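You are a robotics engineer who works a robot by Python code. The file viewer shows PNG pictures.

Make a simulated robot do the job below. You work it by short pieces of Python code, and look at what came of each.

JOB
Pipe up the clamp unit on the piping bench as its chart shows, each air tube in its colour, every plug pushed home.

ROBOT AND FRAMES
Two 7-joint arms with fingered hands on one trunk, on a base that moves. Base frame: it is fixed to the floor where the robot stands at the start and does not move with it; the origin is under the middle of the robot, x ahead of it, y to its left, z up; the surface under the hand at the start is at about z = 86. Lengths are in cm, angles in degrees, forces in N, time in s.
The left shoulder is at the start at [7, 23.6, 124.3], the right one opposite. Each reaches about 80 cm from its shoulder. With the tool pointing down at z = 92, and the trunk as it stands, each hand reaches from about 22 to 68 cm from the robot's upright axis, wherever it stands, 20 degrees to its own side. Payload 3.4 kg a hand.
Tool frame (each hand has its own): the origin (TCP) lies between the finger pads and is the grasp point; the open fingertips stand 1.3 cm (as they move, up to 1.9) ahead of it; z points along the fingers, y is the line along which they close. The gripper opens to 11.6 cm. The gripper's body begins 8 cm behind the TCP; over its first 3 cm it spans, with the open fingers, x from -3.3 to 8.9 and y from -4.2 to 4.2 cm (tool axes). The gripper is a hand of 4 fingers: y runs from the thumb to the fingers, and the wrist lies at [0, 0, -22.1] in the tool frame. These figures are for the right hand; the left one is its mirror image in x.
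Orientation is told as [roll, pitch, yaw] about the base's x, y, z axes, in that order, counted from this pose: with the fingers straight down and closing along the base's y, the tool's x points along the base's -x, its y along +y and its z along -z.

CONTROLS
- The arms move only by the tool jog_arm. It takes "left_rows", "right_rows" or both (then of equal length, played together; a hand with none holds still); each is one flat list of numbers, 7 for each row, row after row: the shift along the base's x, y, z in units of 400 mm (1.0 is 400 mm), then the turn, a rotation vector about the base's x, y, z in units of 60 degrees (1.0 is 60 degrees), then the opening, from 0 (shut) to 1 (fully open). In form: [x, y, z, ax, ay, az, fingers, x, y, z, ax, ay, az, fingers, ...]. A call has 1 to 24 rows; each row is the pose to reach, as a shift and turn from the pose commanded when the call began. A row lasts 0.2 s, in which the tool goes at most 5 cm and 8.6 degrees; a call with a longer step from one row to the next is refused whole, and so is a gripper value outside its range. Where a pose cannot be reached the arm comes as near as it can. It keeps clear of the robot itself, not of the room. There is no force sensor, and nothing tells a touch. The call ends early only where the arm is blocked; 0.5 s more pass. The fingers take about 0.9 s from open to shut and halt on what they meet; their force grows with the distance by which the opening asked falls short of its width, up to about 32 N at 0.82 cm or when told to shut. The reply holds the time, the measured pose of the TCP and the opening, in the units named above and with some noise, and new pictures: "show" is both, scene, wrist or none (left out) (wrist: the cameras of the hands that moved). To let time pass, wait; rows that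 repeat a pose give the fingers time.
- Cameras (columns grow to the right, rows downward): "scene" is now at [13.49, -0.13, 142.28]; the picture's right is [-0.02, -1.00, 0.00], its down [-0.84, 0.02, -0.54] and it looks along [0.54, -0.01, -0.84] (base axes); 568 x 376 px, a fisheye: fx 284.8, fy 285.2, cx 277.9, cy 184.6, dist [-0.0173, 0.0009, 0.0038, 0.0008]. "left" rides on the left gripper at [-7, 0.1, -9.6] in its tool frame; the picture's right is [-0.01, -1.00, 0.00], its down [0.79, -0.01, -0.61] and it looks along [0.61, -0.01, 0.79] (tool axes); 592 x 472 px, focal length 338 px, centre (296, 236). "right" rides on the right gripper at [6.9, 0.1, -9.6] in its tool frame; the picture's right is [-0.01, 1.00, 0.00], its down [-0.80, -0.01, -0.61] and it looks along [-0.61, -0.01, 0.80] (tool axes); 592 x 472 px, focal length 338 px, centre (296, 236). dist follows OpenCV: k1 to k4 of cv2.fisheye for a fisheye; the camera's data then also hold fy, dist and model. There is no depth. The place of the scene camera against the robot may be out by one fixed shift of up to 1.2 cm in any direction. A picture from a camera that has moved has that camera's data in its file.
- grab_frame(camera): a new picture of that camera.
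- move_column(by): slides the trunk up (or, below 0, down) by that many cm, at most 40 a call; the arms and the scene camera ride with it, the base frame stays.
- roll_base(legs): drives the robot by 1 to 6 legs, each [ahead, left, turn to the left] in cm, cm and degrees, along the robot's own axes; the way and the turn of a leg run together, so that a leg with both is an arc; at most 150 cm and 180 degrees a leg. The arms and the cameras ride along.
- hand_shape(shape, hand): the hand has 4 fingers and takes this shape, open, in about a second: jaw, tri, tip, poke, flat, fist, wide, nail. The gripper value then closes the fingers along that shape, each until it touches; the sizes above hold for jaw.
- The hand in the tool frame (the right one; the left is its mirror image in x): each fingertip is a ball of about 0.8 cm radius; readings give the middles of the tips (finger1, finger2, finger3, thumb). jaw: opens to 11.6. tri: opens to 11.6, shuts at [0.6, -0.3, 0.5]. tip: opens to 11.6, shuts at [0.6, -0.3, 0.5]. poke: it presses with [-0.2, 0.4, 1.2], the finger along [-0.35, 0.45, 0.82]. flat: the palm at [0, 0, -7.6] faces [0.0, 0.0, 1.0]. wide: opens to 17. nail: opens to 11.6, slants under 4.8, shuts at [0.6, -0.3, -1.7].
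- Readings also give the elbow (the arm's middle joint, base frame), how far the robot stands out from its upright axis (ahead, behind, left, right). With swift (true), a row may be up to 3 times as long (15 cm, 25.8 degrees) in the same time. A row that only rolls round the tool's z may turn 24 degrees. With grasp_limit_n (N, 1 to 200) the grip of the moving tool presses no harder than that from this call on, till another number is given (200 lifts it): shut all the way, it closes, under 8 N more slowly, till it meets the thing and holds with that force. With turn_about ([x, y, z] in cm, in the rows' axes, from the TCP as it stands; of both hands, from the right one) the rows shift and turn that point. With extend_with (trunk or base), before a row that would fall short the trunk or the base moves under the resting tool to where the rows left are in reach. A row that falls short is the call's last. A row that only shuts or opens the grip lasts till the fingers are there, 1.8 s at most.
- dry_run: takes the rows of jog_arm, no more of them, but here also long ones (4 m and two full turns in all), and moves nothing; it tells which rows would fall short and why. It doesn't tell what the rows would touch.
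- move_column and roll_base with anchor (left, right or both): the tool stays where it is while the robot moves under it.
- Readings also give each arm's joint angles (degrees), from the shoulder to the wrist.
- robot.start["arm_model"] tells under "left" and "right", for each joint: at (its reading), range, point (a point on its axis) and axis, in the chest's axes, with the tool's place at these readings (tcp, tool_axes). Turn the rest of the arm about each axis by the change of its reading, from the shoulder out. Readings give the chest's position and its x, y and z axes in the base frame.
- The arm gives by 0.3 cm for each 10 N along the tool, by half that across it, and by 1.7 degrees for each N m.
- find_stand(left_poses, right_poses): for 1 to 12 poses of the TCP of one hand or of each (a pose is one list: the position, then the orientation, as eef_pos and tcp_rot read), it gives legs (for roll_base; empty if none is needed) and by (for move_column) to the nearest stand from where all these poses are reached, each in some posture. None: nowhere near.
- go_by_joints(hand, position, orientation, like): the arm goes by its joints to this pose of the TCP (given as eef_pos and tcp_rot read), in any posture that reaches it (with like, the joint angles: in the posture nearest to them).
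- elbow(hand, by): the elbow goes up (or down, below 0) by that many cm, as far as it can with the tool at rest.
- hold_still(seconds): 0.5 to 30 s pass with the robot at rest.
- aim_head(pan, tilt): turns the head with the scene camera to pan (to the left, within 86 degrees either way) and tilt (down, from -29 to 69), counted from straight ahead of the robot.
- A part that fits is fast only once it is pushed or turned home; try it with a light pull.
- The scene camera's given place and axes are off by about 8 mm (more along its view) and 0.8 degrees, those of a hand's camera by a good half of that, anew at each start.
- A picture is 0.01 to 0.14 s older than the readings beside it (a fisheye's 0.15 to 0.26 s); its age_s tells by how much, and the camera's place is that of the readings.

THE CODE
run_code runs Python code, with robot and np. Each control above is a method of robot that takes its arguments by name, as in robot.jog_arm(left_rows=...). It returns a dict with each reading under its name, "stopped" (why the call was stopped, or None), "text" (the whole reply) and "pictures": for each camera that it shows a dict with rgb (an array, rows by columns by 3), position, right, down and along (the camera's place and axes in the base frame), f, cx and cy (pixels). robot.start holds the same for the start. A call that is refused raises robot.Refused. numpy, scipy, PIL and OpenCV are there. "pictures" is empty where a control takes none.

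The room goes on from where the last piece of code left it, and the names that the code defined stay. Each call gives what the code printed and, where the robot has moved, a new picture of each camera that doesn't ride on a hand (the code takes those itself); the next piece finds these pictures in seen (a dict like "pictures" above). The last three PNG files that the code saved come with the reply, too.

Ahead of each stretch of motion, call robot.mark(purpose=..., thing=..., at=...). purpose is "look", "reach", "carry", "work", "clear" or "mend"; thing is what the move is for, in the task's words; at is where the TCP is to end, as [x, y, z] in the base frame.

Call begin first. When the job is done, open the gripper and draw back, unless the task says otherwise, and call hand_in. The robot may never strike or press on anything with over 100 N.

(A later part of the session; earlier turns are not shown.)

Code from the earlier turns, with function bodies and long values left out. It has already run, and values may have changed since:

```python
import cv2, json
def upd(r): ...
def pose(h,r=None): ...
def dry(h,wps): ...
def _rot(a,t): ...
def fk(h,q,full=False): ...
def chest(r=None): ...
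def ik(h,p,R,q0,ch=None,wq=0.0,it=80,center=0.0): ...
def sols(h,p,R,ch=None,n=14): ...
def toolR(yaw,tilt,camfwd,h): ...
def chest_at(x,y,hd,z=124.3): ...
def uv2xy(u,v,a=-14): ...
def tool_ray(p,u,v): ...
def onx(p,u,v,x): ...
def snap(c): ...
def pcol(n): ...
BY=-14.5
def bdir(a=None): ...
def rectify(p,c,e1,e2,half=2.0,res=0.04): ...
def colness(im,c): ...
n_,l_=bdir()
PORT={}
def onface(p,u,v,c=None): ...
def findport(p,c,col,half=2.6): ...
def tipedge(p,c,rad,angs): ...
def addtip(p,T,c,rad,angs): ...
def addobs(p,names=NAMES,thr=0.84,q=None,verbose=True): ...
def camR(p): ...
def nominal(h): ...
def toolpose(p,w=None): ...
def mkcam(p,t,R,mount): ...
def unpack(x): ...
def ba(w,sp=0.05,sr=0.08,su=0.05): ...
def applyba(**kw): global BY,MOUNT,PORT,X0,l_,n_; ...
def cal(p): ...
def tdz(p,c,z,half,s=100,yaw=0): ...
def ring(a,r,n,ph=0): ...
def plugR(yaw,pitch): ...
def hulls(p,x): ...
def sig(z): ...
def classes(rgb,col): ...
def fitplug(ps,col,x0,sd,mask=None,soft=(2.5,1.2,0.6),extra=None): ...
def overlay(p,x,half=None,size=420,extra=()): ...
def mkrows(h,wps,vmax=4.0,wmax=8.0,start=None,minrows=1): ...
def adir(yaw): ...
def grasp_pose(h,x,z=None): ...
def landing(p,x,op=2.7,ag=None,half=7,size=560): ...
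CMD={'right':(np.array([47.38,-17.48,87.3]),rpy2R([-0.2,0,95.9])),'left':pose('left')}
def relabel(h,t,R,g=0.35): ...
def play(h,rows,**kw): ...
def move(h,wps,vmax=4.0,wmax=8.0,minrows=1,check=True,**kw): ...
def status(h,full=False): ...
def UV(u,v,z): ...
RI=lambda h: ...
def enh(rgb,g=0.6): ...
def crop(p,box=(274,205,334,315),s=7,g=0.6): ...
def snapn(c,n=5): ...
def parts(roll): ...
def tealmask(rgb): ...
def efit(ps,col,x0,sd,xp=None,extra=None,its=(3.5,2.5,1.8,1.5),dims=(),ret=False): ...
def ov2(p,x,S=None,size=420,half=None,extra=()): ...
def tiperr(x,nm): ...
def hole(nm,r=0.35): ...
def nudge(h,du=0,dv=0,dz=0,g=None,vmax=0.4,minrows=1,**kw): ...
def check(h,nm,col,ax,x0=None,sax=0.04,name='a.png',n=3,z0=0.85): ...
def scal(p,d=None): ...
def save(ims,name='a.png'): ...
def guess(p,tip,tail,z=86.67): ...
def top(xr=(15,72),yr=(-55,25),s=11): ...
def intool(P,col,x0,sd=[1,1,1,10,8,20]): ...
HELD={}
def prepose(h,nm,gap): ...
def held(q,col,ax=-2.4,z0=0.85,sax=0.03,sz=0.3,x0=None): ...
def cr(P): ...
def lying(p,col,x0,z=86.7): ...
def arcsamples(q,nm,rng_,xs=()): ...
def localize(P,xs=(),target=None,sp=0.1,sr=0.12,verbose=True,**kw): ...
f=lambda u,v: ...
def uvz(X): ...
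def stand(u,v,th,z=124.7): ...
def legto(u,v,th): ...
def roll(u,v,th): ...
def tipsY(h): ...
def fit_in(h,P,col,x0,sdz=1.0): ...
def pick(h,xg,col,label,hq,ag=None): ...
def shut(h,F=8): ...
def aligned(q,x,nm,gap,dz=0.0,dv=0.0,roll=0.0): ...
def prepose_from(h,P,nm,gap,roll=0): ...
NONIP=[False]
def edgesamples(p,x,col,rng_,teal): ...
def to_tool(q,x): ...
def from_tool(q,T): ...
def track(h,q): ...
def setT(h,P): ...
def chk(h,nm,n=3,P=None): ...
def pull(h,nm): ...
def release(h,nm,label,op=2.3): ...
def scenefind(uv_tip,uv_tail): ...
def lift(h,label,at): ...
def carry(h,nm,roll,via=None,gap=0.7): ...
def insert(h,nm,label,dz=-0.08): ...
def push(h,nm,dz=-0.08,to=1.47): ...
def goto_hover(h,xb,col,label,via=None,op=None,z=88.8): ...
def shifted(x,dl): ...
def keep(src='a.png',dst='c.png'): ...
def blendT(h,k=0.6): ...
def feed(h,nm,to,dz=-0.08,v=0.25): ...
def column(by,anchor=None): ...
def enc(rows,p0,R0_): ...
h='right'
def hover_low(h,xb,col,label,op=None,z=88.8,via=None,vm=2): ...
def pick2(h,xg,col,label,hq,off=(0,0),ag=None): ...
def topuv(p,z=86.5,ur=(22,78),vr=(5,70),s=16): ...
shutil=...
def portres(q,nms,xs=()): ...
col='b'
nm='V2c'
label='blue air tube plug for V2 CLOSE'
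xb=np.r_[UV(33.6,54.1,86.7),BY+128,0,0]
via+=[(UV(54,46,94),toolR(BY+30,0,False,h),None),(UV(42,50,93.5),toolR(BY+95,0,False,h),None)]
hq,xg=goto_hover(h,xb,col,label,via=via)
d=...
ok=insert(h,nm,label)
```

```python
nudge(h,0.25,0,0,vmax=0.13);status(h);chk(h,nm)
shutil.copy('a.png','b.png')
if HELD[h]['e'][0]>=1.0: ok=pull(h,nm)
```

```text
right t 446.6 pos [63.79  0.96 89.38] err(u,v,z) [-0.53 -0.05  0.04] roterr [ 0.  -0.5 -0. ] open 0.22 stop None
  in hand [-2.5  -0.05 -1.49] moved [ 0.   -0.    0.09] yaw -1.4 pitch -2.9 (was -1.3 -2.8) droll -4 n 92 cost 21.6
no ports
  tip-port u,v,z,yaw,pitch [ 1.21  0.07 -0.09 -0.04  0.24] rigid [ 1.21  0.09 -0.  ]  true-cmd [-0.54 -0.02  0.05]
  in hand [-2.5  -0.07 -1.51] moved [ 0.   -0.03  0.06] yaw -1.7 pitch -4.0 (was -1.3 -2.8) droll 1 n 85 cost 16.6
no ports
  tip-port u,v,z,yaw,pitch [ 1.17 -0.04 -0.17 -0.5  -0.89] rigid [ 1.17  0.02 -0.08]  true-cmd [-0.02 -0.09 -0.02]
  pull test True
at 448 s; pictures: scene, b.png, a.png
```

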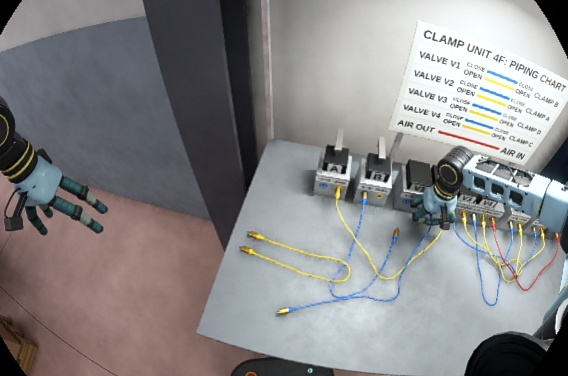

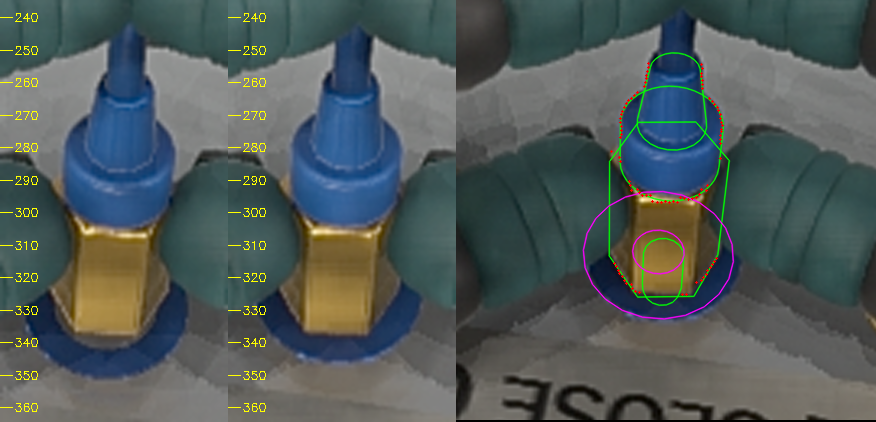

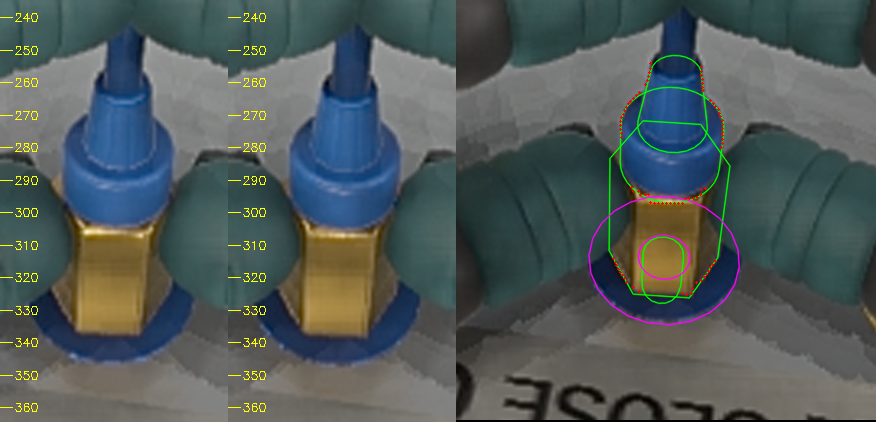

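```python
nudge(h,-0.22,0,0,vmax=0.22);chk(h,nm);print(HELD[h]['e'])
xb=scenefind((274,314),(291,309));print(uvz(xb[:3]),xb[3]-BY)
```

```text
in hand [-2.5  -0.08 -1.54] moved [ 0.   -0.03  0.04] yaw -1.8 pitch -3.8 (was -1.3 -2.8) droll 0 n 84 cost 14.0
no ports
  tip-port u,v,z,yaw,pitch [ 1.13 -0.03 -0.14 -0.61 -0.84] rigid [ 1.13  0.02 -0.08]  true-cmd [ 0.15 -0.08 -0.01]
[ 1.13 -0.03 -0.08]
[31.7  49.89 86.67] 121.27224977159759
at 448 s; pictures: scene, a.png
```

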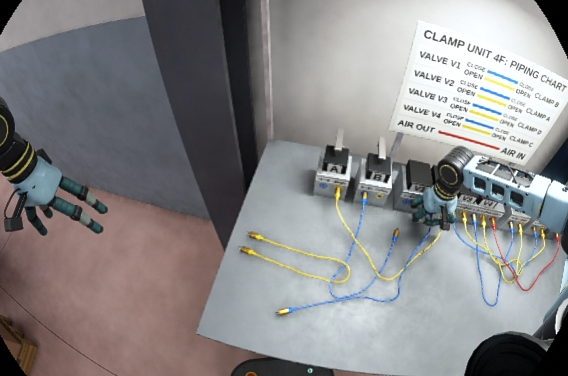

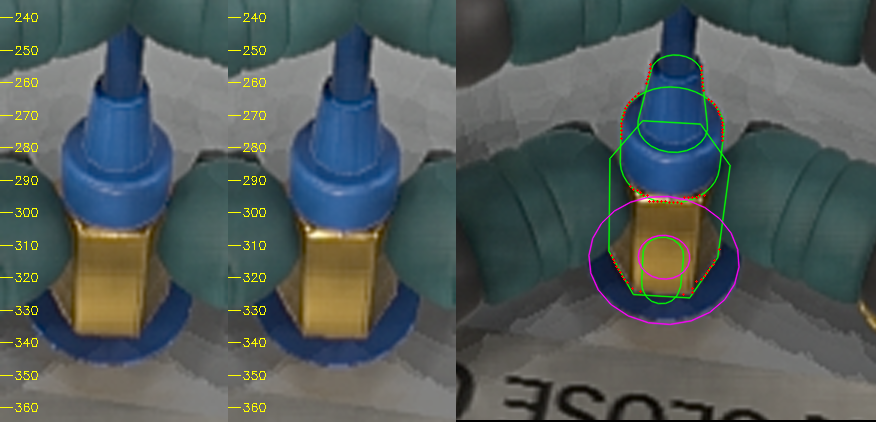

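```python
via=release(h,nm,label)
nm='Ac';label='blue air tube plug for clamp A CLOSE'
xb=np.r_[UV(31.7,50.0,86.7),BY+119,0,0]
via+=[(UV(54,24,94),toolR(BY+18,0,False,h),None),(UV(43,38,94),toolR(BY+70,0,False,h),None)]
hq,xg=goto_hover(h,xb,col,label,via=via);print(uvz(xg[:3]),xg[3]-BY)
S=snapn('scene',6);save([topuv(scal(S),86.5,(30,62),(18,66),24)],'c.png')
```

```text
right t 454.7 pos [44.06 37.97 88.67] err(u,v,z) [ 0.08  0.06 -0.13] roterr [-0.   0.2 -0.1] open 2.3 stop None
lying [ 43.68  39.94  86.67 102.88  -0.66   5.27] 144 15.9
[32.1  49.73 86.67] 117.59952975362445
at 455 s; pictures: scene, b.png, c.png
```

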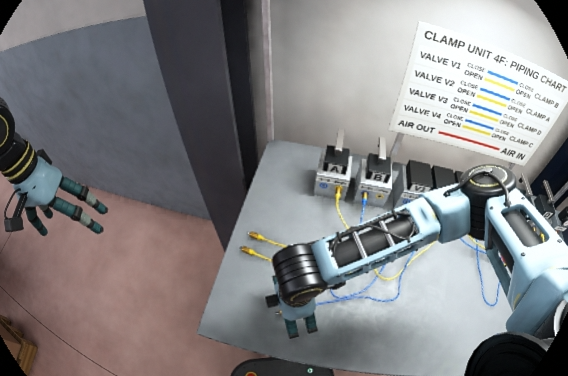

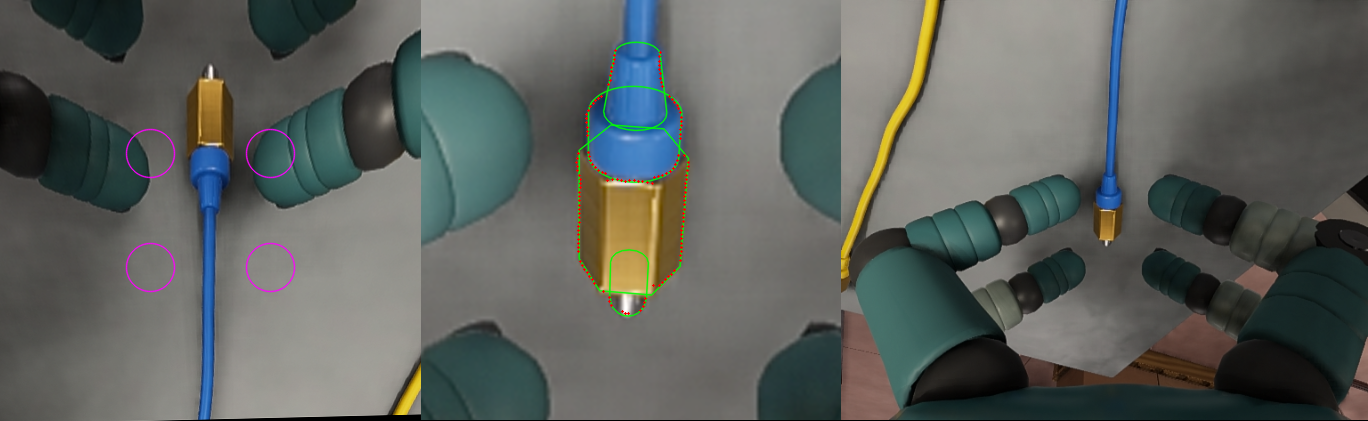

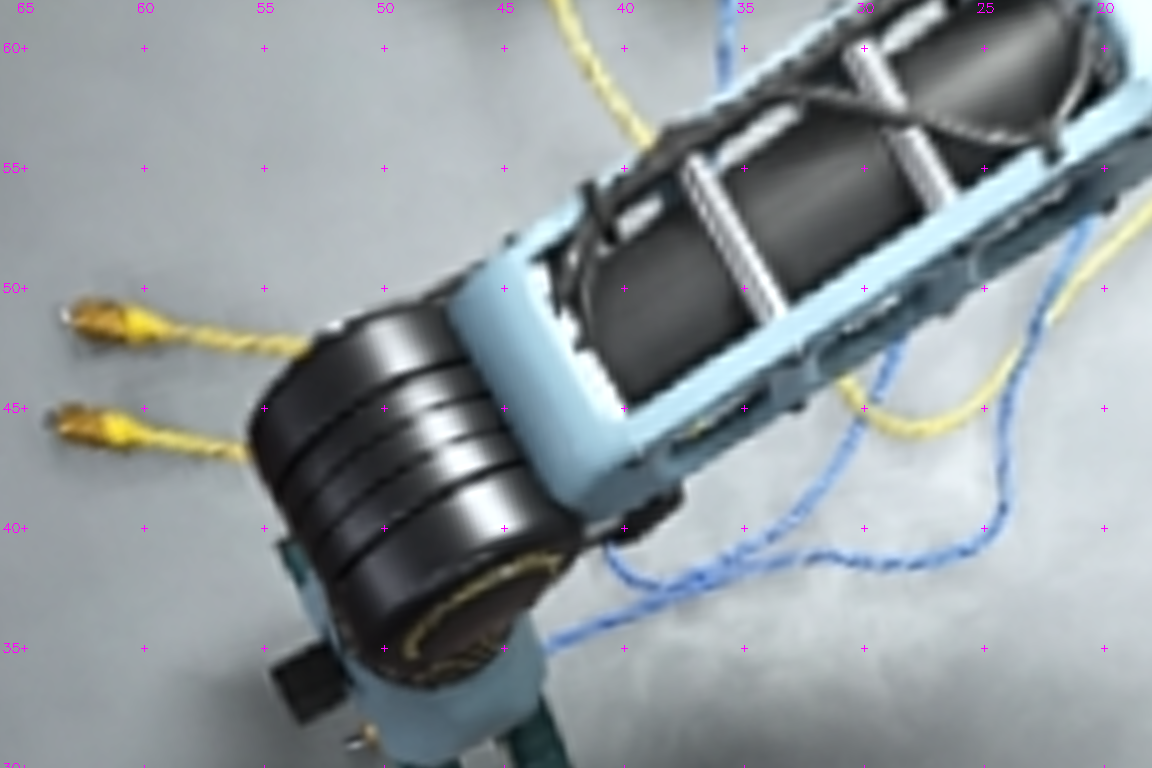

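```python
d=9
if pick(h,xg,col,label,hq): d=lift(h,label,PORT[nm]-n_*3.3)
if d<0.33:
    shutil.copy('a.png','c.png')
    carry(h,nm,-5,via=[(UV(41,48.5,92.5),toolR(BY+78,0,False,h),None),(UV(49,48,92.5),toolR(BY+30,0,False,h),None)])
    save([cv2.resize(HELD[h]['P']['rgb'],None,fx=1.5,fy=1.5)],'b.png')
```

```text
right t 456.4 pos [44.18 37.58 85.1 ] err(u,v,z) [-0.06  0.02  0.23] roterr [0.  0.3 0.3] open 2.41 stop None
  landed: plug in tool [-2.38  0.05 -1.57] roll 3 tips [ 1.91  1.94 -1.82]
  shut: plug in tool [-2.37  0.03 -1.58] roll 11 tips [ 1.29  0.68 -1.8 ] open 0.31
held: tool [-2.38  0.02 -1.59] dyaw -0.7 dpitch -1.0 roll 10 n 110 cost 19.9
  lifted: tips [ 1.29  0.68 -1.8 ] d 0.21
right t 464.1 pos [69.53 30.07 89.58] err(u,v,z) [ 0.02 -0.23  0.14] roterr [-0.3 -0.3  0. ] open 0.22 stop None
  in hand [-2.38 -0.   -1.62] moved [-0.   -0.02 -0.03] yaw -0.7 pitch -1.0 (was -0.7 -1.0) droll -1 n 102 cost 24.4
loc {'Ac': 57} shift uvz [ 0.05  0.04 -0.13] rms 0.26
  tip-port u,v,z,yaw,pitch [-0.75 -0.08  0.07  0.08  0.32] rigid [-0.75 -0.06  0.03]  true-cmd [-0.04 -0.07  0.04]
at 464 s; pictures: scene, c.png, a.png, b.png
```

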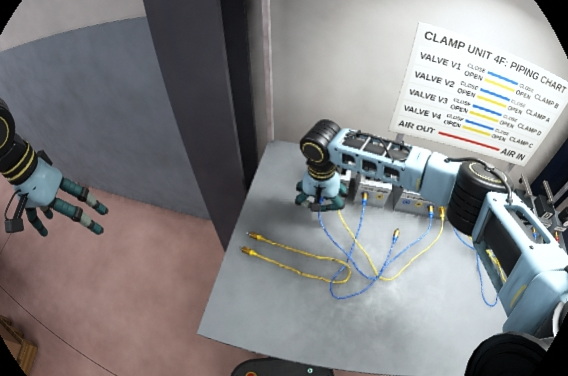

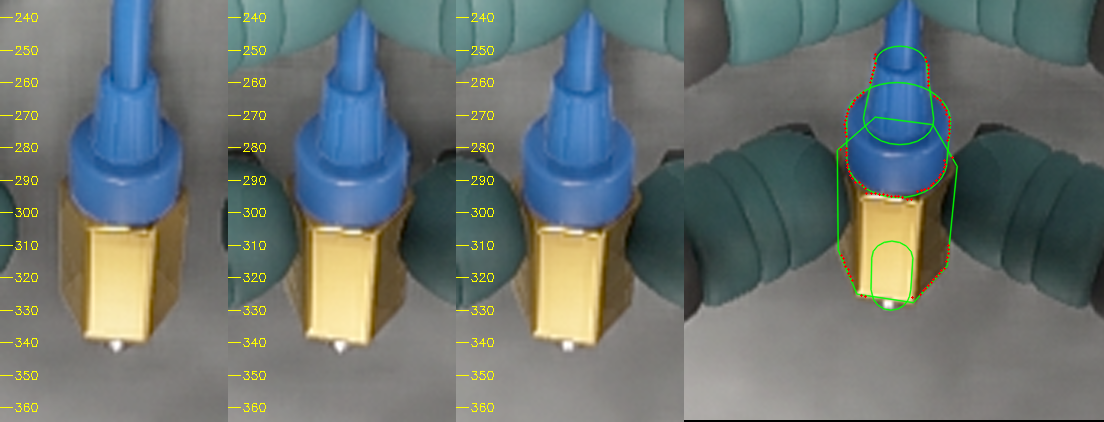

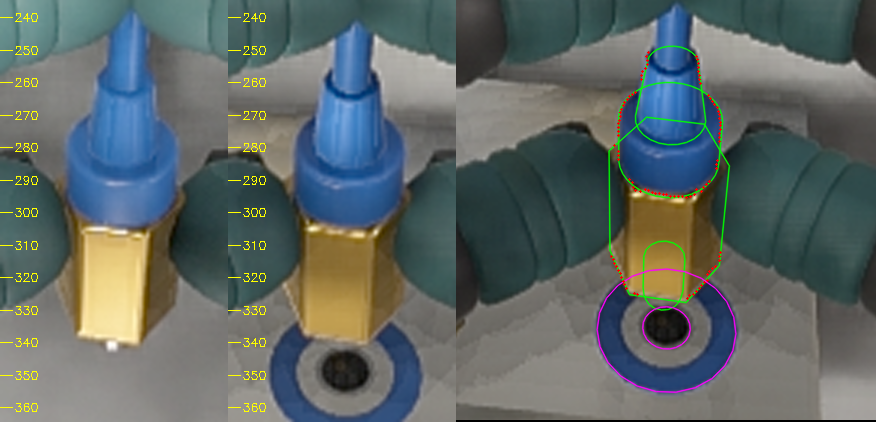

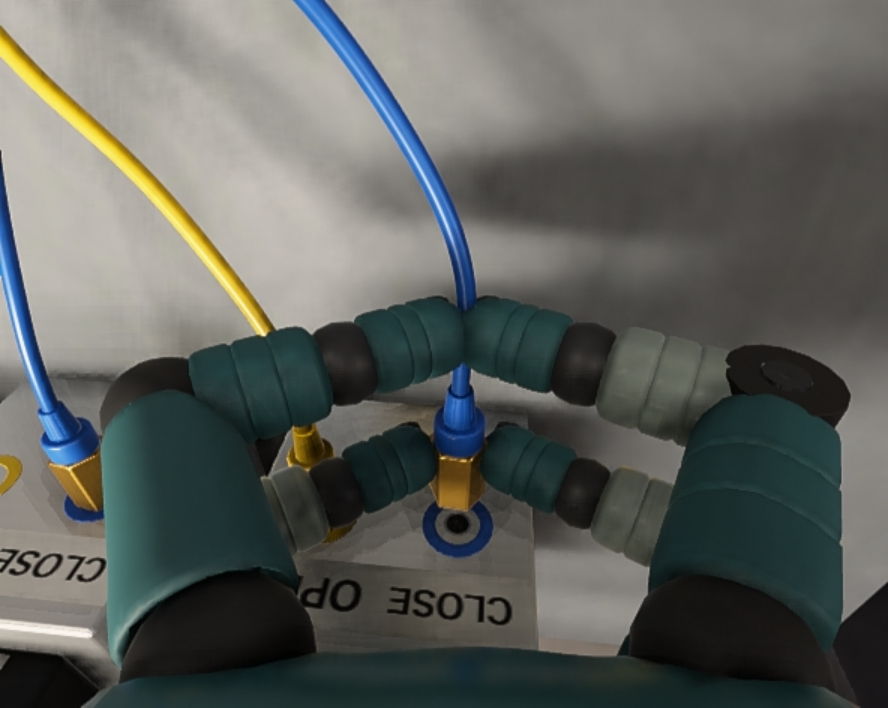

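```python
ok=insert(h,nm,label);print(ok)
S=snapn('scene',8);save([topuv(scal(S),86.5,(30,68),(10,66),22)],'c.png')
```

```text
right t 465.6 pos [70.54 30.   89.34] err(u,v,z) [-0.08 -0.12  0.  ] roterr [-0.3 -0.1  0.1] open 0.22 stop None
  in hand [-2.38 -0.03 -1.62] moved [ 0.   -0.04 -0.01] yaw -1.5 pitch -2.0 (was -0.7 -1.0) droll 2 n 104 cost 17.1
loc {'Ac': 39} shift uvz [ 0.03  0.07 -0.02] rms 0.17
  tip-port u,v,z,yaw,pitch [ 0.35 -0.01 -0.12 -0.83 -1.24] rigid [ 0.35  0.05 -0.1 ]  true-cmd [-0.04 -0.02  0.04]
right t 467.5 pos [71.4  29.81 89.2 ] err(u,v,z) [-0.29 -0.09 -0.15] roterr [-0.3 -0.2  0.1] open 0.22 stop None
  in hand [-2.38 -0.05 -1.57] moved [ 0.01 -0.06  0.04] yaw -2.4 pitch -1.8 (was -0.7 -1.0) droll 3 n 101 cost 20.5
no ports
  tip-port u,v,z,yaw,pitch [ 1.14 -0.05 -0.22 -1.64 -0.71] rigid [ 1.15  0.07 -0.17]  true-cmd [-0.34 -0.02 -0.06]
  in hand [-2.38 -0.06 -1.62] moved [ 0.   -0.06 -0.01] yaw -2.5 pitch -2.0 (was -0.7 -1.0) droll 3 n 97 cost 18.6
no ports
  tip-port u,v,z,yaw,pitch [ 1.05 -0.   -0.1  -1.89 -1.01] rigid [ 1.05  0.12 -0.09]  true-cmd [0.12 0.04 0.03]
  pull test True
True
at 468 s; pictures: scene, a.png, c.png
```

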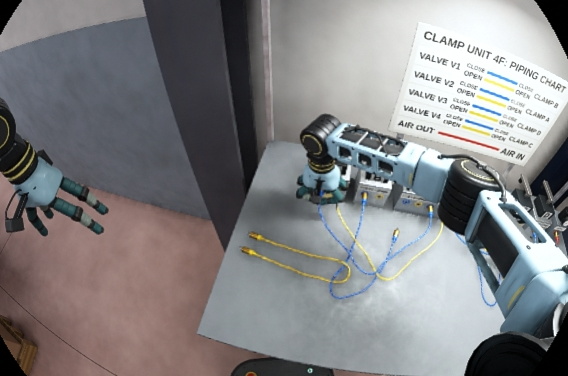

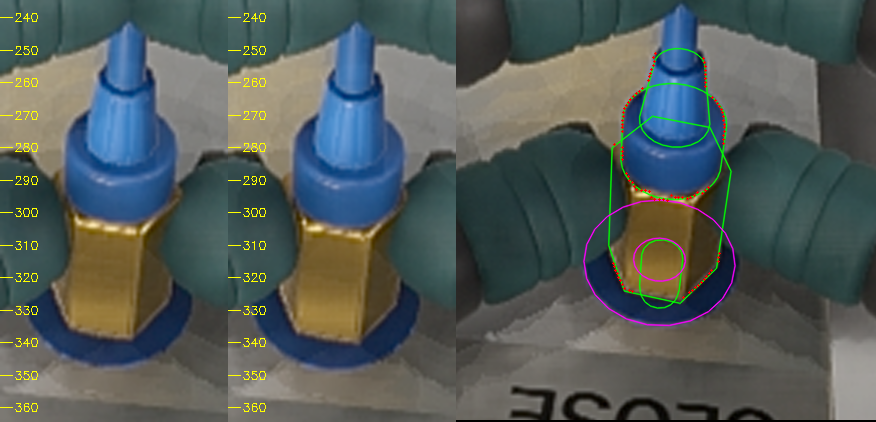

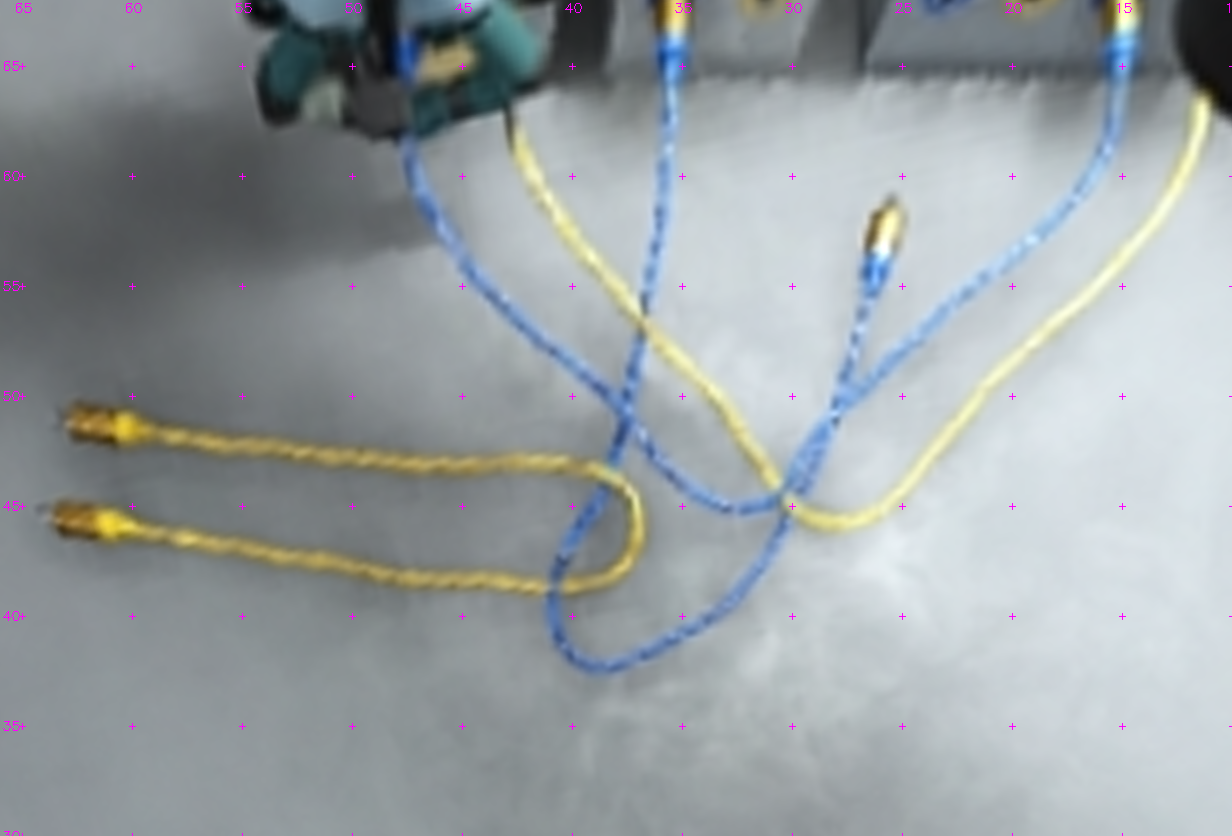

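```python
via=release(h,nm,label)
col='y';nm='V1o';label='yellow air tube plug for V1 OPEN'
xb=np.r_[UV(49.0,61.5,86.7),BY+85,0,0]
via+=[(UV(55,52,93),toolR(BY+35,0,False,h),None)]
hq,xg=goto_hover(h,xb,col,label,via=via);print(uvz(xg[:3]),xg[3]-BY)
```

```text
right t 472.9 pos [62.22 44.84 88.77] err(u,v,z) [-0.    0.12 -0.03] roterr [0.1 0.2 0.2] open 2.34 stop None
lying [ 62.75  47.    86.66  66.89   0.35 -13.62] 128 22.0
[48.75 61.4  86.66] 81.61122203441735
at 473 s; pictures: scene, b.png
```

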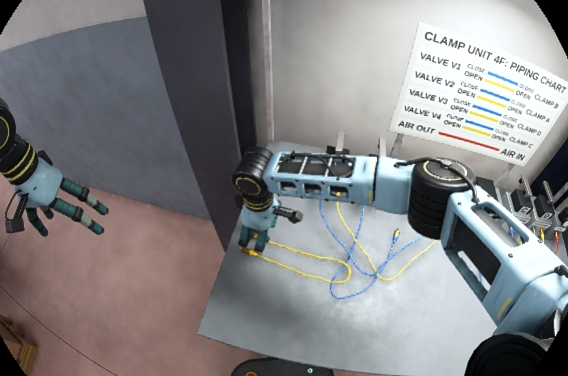

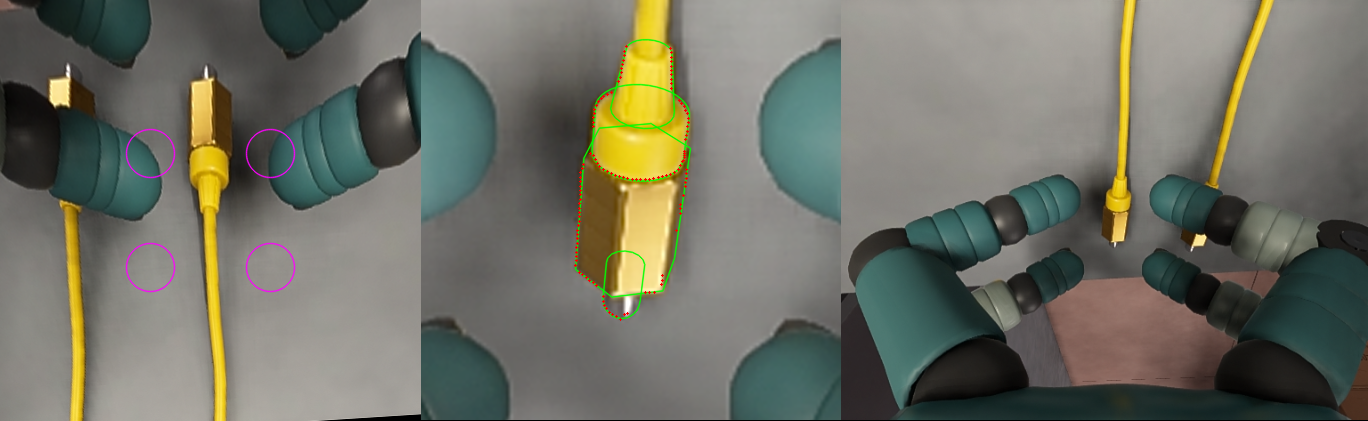

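```python
d=9
if pick(h,xg,col,label,hq): d=lift(h,label,PORT[nm]-n_*3.3)
if d<0.33:
    c=CMD[h][0]
    move(h,[(c+[0,0,3.5],None,None),(UV(51,52,95),toolR(BY+50,0,False,h),None),(UV(52,38,97),toolR(BY+0,0,False,h),None),(UV(48,23,95),toolR(BY-32,0,False,h),None),(UV(45,12,92.5),toolR(BY-40,0,False,h),None)],vmax=[2,4,4,4,3],grasp_limit_n=14);status(h)
    S=snapn('scene',6);save([topuv(scal(S),86.5,(28,68),(2,66),20)],'c.png');save([snap(h)['rgb']],'b.png')
```

```text
right t 474.3 pos [61.79 44.77 85.08] err(u,v,z) [-0.01  0.02  0.21] roterr [ 0.  -0.2 -0.2] open 2.38 stop None
  landed: plug in tool [-2.54 -0.1  -1.48] roll -13 tips [ 2.    2.05 -1.74]
  shut: plug in tool [-2.6  -0.02 -1.49] roll -19 tips [ 1.29  0.73 -1.8 ] open 0.17
held: tool [-2.57 -0.02 -1.5 ] dyaw -3.4 dpitch 0.3 roll -19 n 110 cost 22.7
  lifted: tips [ 1.29  0.69 -1.8 ] d 0.30
right t 483.3 pos [46.44  0.28 92.39] err(u,v,z) [-0.15  0.07 -0.11] roterr [-0.1  0.  -0.2] open 0.11 stop None
at 483 s; pictures: scene, a.png, c.png, b.png
```

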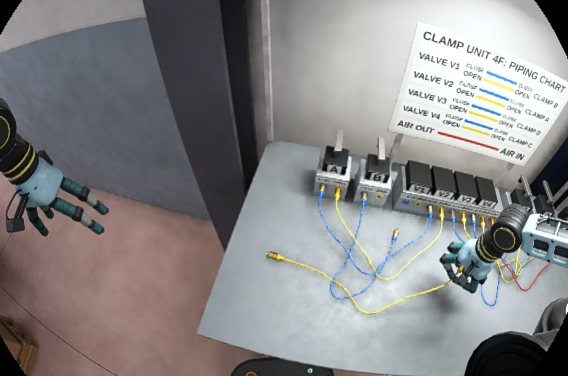

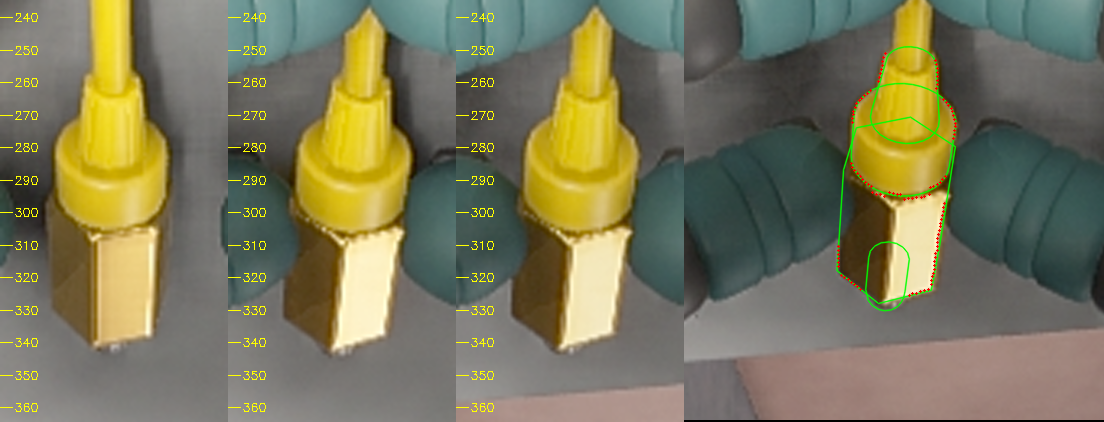

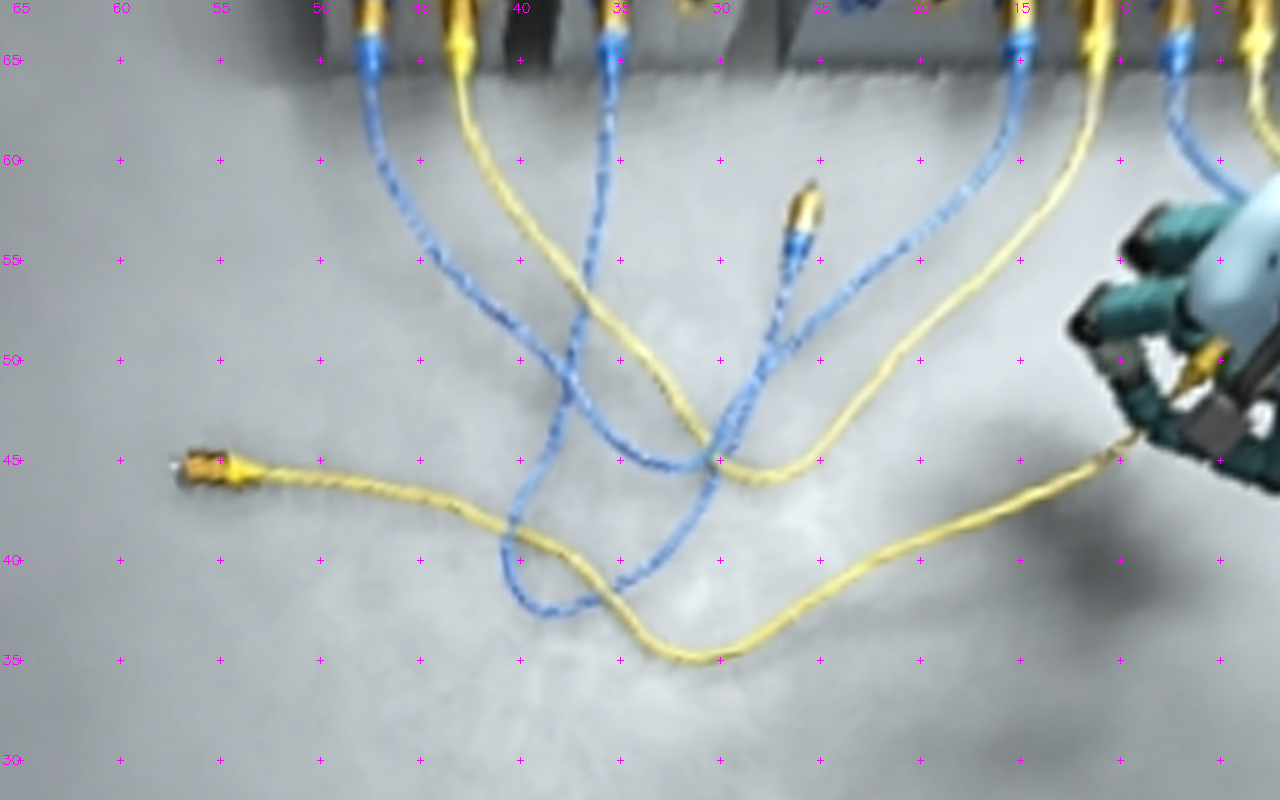

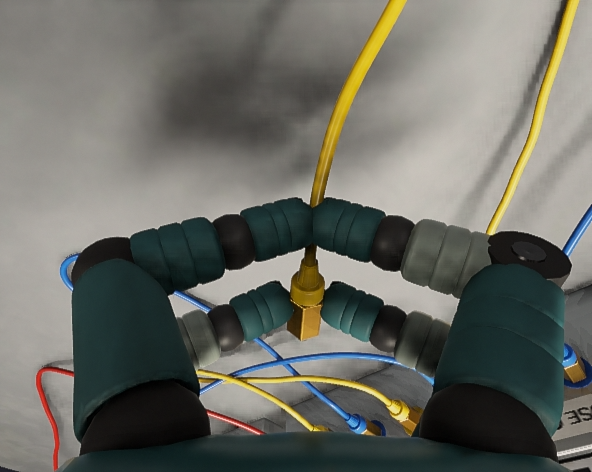

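```python
def carry2(h,nm,roll,via,vm=None,gap=0.7):
    Hd=HELD[h];q=cal(Hd['G2']);p,R=aligned(q,from_tool(q,Hd['T']),nm,gap,dz=-0.03,roll=roll)
    wp=via+[(p-n_*4.5+[0,0,1.2],R,None),(p-n_*1.6+[0,0,0.1],None,None),(p,None,None)]
    move(h,wp,vmax=(vm or [3]*len(via))+[3,2,1.0],grasp_limit_n=14);status(h);Hd.pop('P',None);chk(h,nm)
carry2(h,nm,-8,[(UV(44.5,6.5,92.5),None,None),(UV(49,8.5,93),toolR(BY-22,0,False,h),None),(UV(53,15,92.8),toolR(BY-5,0,False,h),None)])
save([cv2.resize(HELD[h]['P']['rgb'],None,fx=1.5,fy=1.5)],'b.png')
S=snapn('scene',6);save([topuv(scal(S),86.5,(28,68),(2,66),20)],'c.png')
```

```text
right t 486.3 pos [62.63  4.91 89.55] err(u,v,z) [-0.04  0.07 -0.06] roterr [-0.1 -0.  -0.3] open 0.1 stop None
  in hand [-2.57 -0.   -1.51] moved [ 0.    0.02 -0.02] yaw -2.6 pitch 1.3 (was -3.4 0.3) droll -2 n 83 cost 14.6
loc {'Bo': 27, 'V1c': 72, 'V1o': 63} shift uvz [ 0.01  0.01 -0.02] rms 0.4
  tip-port u,v,z,yaw,pitch [-0.79  0.05 -0.07  0.71  1.01] rigid [-0.78  0.   -0.12]  true-cmd [-0.08  0.02 -0.1 ]
at 490 s; pictures: scene, a.png, b.png, c.png
```

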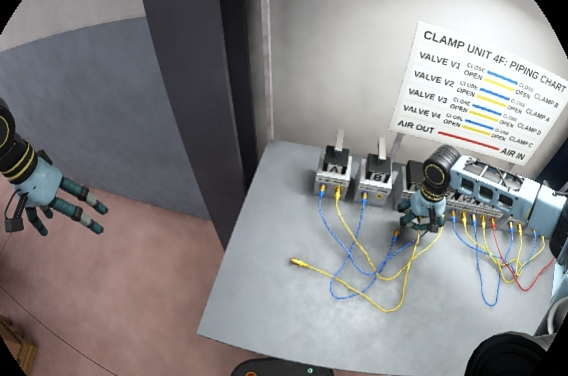

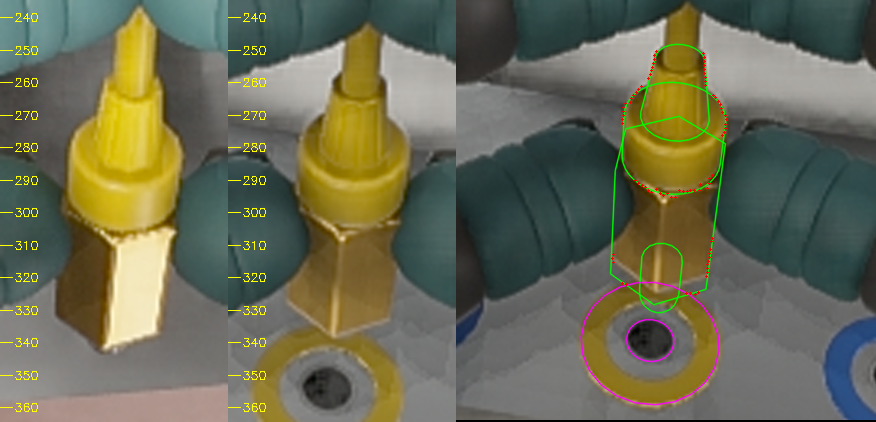

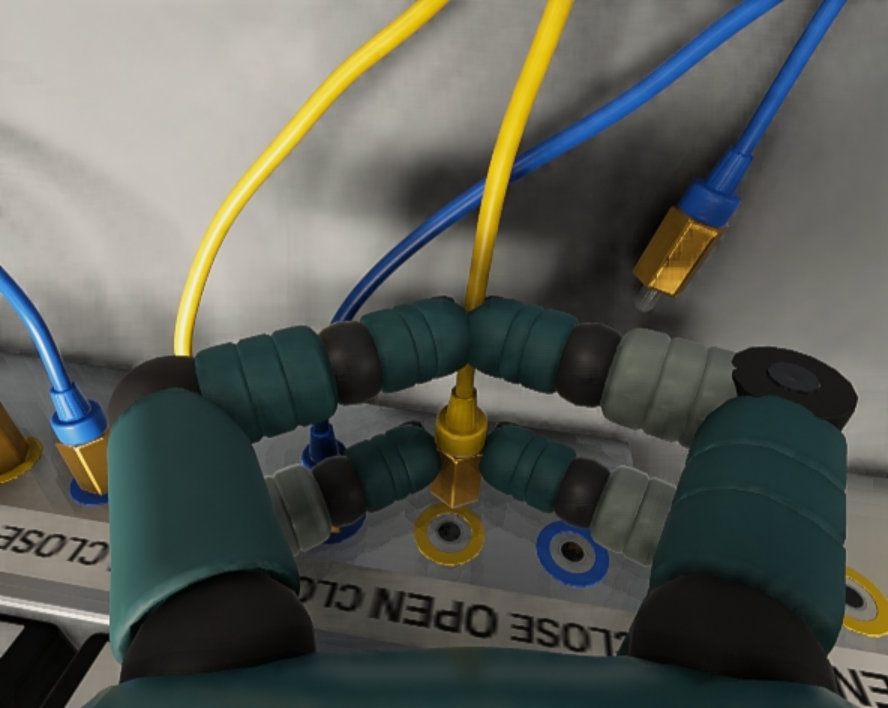

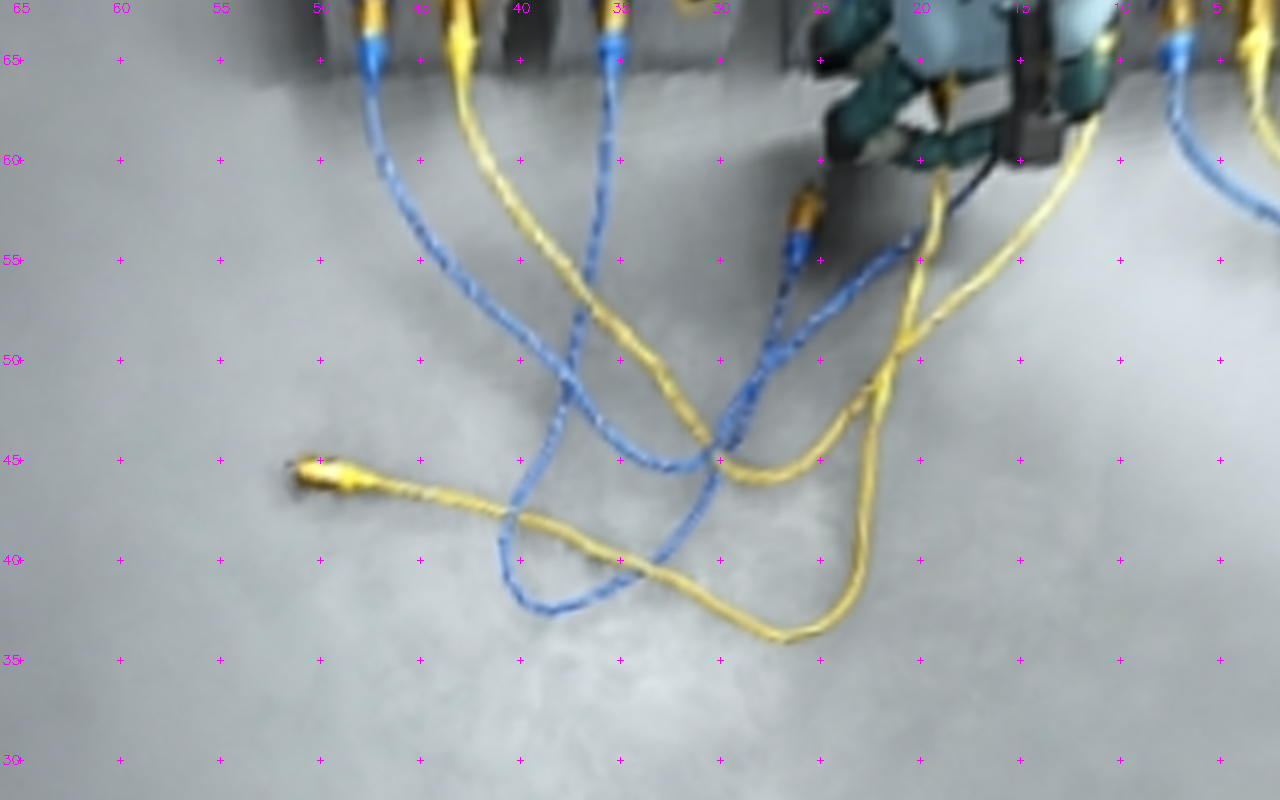

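```python
Hd=HELD[h];P=snapn(h,6);q=cal(P);t,R=q['tcp'];ims=[]
res_=[]
for rl,z0,pt in [(-30,-1.5,0),(-30,-1.4,-3),(-30,-1.55,-5),(-25,-1.45,-2)]:
    T=Hd['T'];x0=from_tool(q,(np.array([T[0][0],T[0][1],z0]),T[1]));x0[4]+=pt;x0[5]+=(rl+19)
    NONIP[0]=True
    ex=lambda xx:np.array([((R.T@(xx[:3]-t))[0]-Hd['ax'])/0.015])
    x,info,SS=efit([q],'y',x0,[.5,.5,.5,5,4,10],extra=ex,its=(2.5,1.8,1.3),ret=True);NONIP[0]=False
    Tt=to_tool(q,x);print(Tt[0],'yaw %.1f pitch %.1f'%(np.degrees(Tt[1][1,0]),-np.degrees(Tt[1][2,0])),'roll',round(x[5]),info['n'],info['cost'])
    ims.append(ov2(q,x,SS[0],size=400,half=55));res_.append((x,Tt,info))
save(ims[:3],'a.png')
save([crop(enh(P['rgb'],0.6) if False else P,(269,245,339,365),7)],'b.png')
```

```text
[-2.57  0.01 -1.45] yaw -2.7 pitch 0.5 roll -32 81 14.0
[-2.57  0.03 -1.31] yaw -1.9 pitch -4.7 roll -31 79 13.3
[-2.57  0.01 -1.43] yaw -2.4 pitch -0.4 roll -31 74 12.5
[-2.57  0.02 -1.44] yaw -2.4 pitch 0.0 roll -30 81 13.9
at 490 s; pictures: a.png, b.png
```

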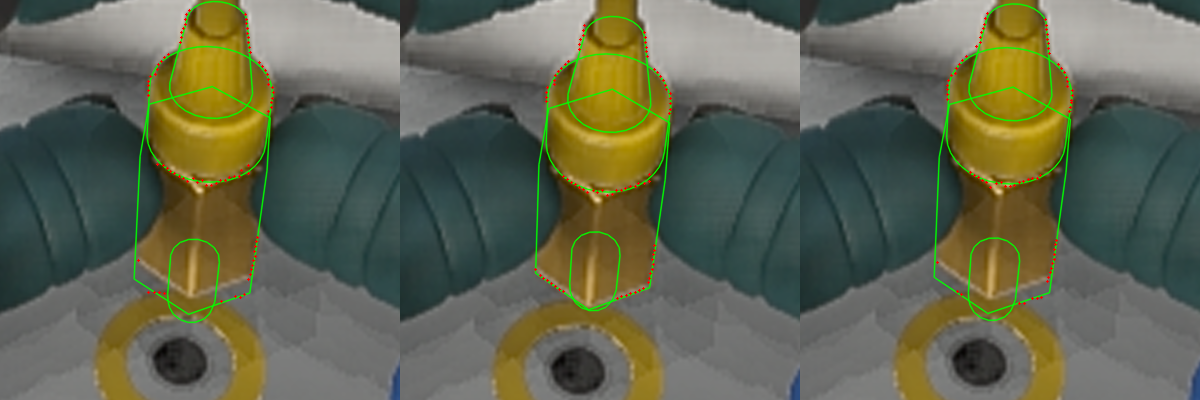

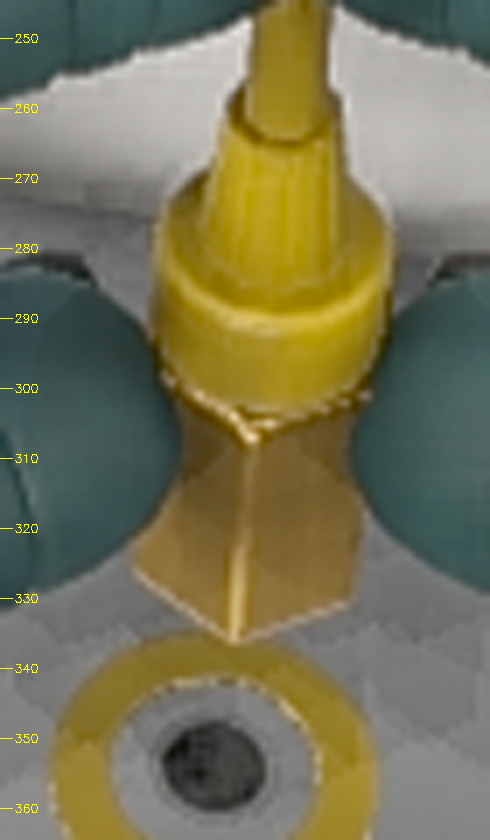

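```python
Hd['T']=res_[1][1];print(np.round(tipsY(h),2));chk(h,nm,P=P);shutil.copy('a.png','c.png')
robot.mark(purpose="work",thing=label,at=(CMD[h][0]+n_*(1.1-Hd['e'][0])).tolist())
feed(h,nm,0.35,dz=-0.05);chk(h,nm);print(np.round(tipsY(h),2))
```

```text
[ 1.24  0.62 -1.8 ]
  in hand [-2.57  0.03 -1.31] moved [0. 0. 0.] yaw -1.9 pitch -4.7 (was -1.9 -4.7) droll 0 n 79 cost 12.2
loc {'Bo': 26, 'V1c': 72, 'V1o': 75} shift uvz [ 0.02  0.01 -0.03] rms 0.4
  tip-port u,v,z,yaw,pitch [-0.79  0.05 -0.49  0.54 -5.03] rigid [-0.79  0.05 -0.49]  true-cmd [-0.07  0.01 -0.1 ]
right t 491.6 pos [63.7   4.41 89.68] err(u,v,z) [-0.13 -0.13  0.02] roterr [0.1 0.  0.1] open 0.1 stop None
  in hand [-2.57  0.03 -1.31] moved [-0.    0.    0.01] yaw -2.0 pitch -5.0 (was -1.9 -4.7) droll -1 n 79 cost 15.2
loc {'Bo': 24, 'V1c': 22, 'V1o': 32} shift uvz [-0.02  0.05 -0.04] rms 0.39
  tip-port u,v,z,yaw,pitch [ 0.25 -0.06 -0.01  0.28 -0.44] rigid [ 0.25 -0.05  0.  ]  true-cmd [-0.17 -0.06 -0.04]
[ 1.24  0.62 -1.8 ]
at 492 s; pictures: scene, c.png, a.png
```

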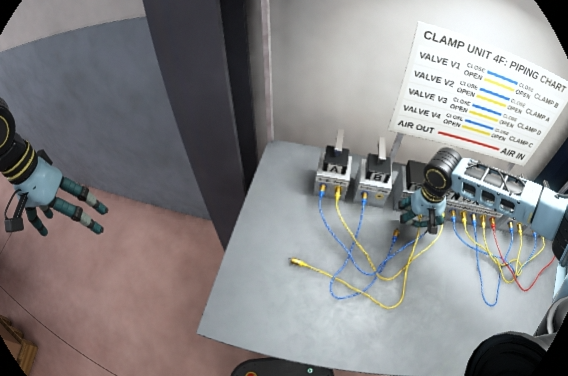

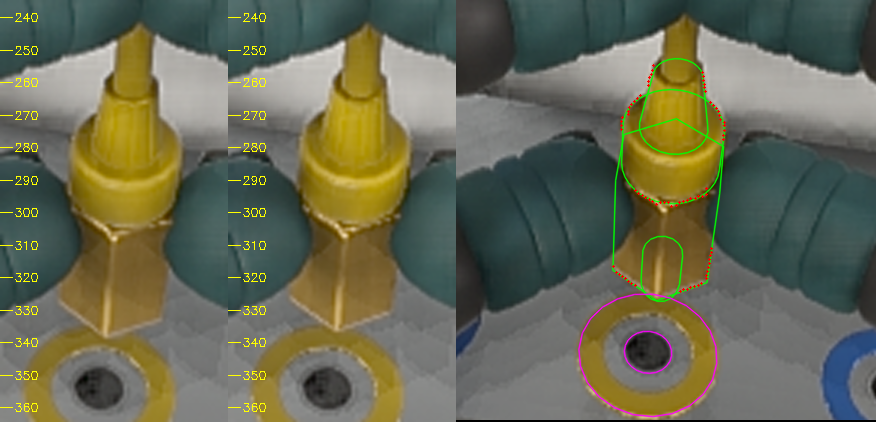

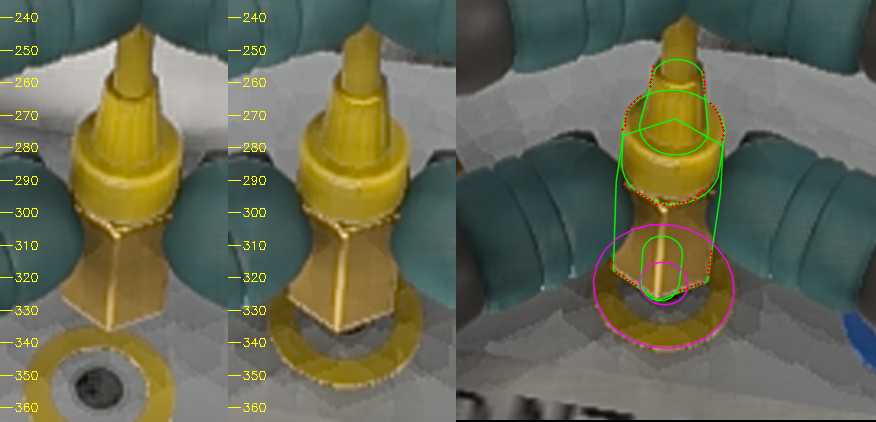

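```python
ok=push(h,nm,-0.05);print(ok)
```

```text
right t 493.4 pos [64.34  4.34 89.76] err(u,v,z) [-0.62 -0.08  0.14] roterr [-0.2 -0.2  0.2] open 0.03 stop None
  in hand [-2.57  0.01 -1.15] moved [-0.   -0.03  0.16] yaw -2.2 pitch -3.2 (was -1.9 -4.7) droll -1 n 35 cost 4.0
loc {'Bo': 25} shift uvz [-0.    0.04  0.03] rms 0.43
  tip-port u,v,z,yaw,pitch [0.9  0.02 0.16 0.41 1.65] rigid [0.88 0.07 0.26]  true-cmd [-0.67  0.02  0.24]
  NOT home yet
False
at 493 s; pictures: scene, a.png
```

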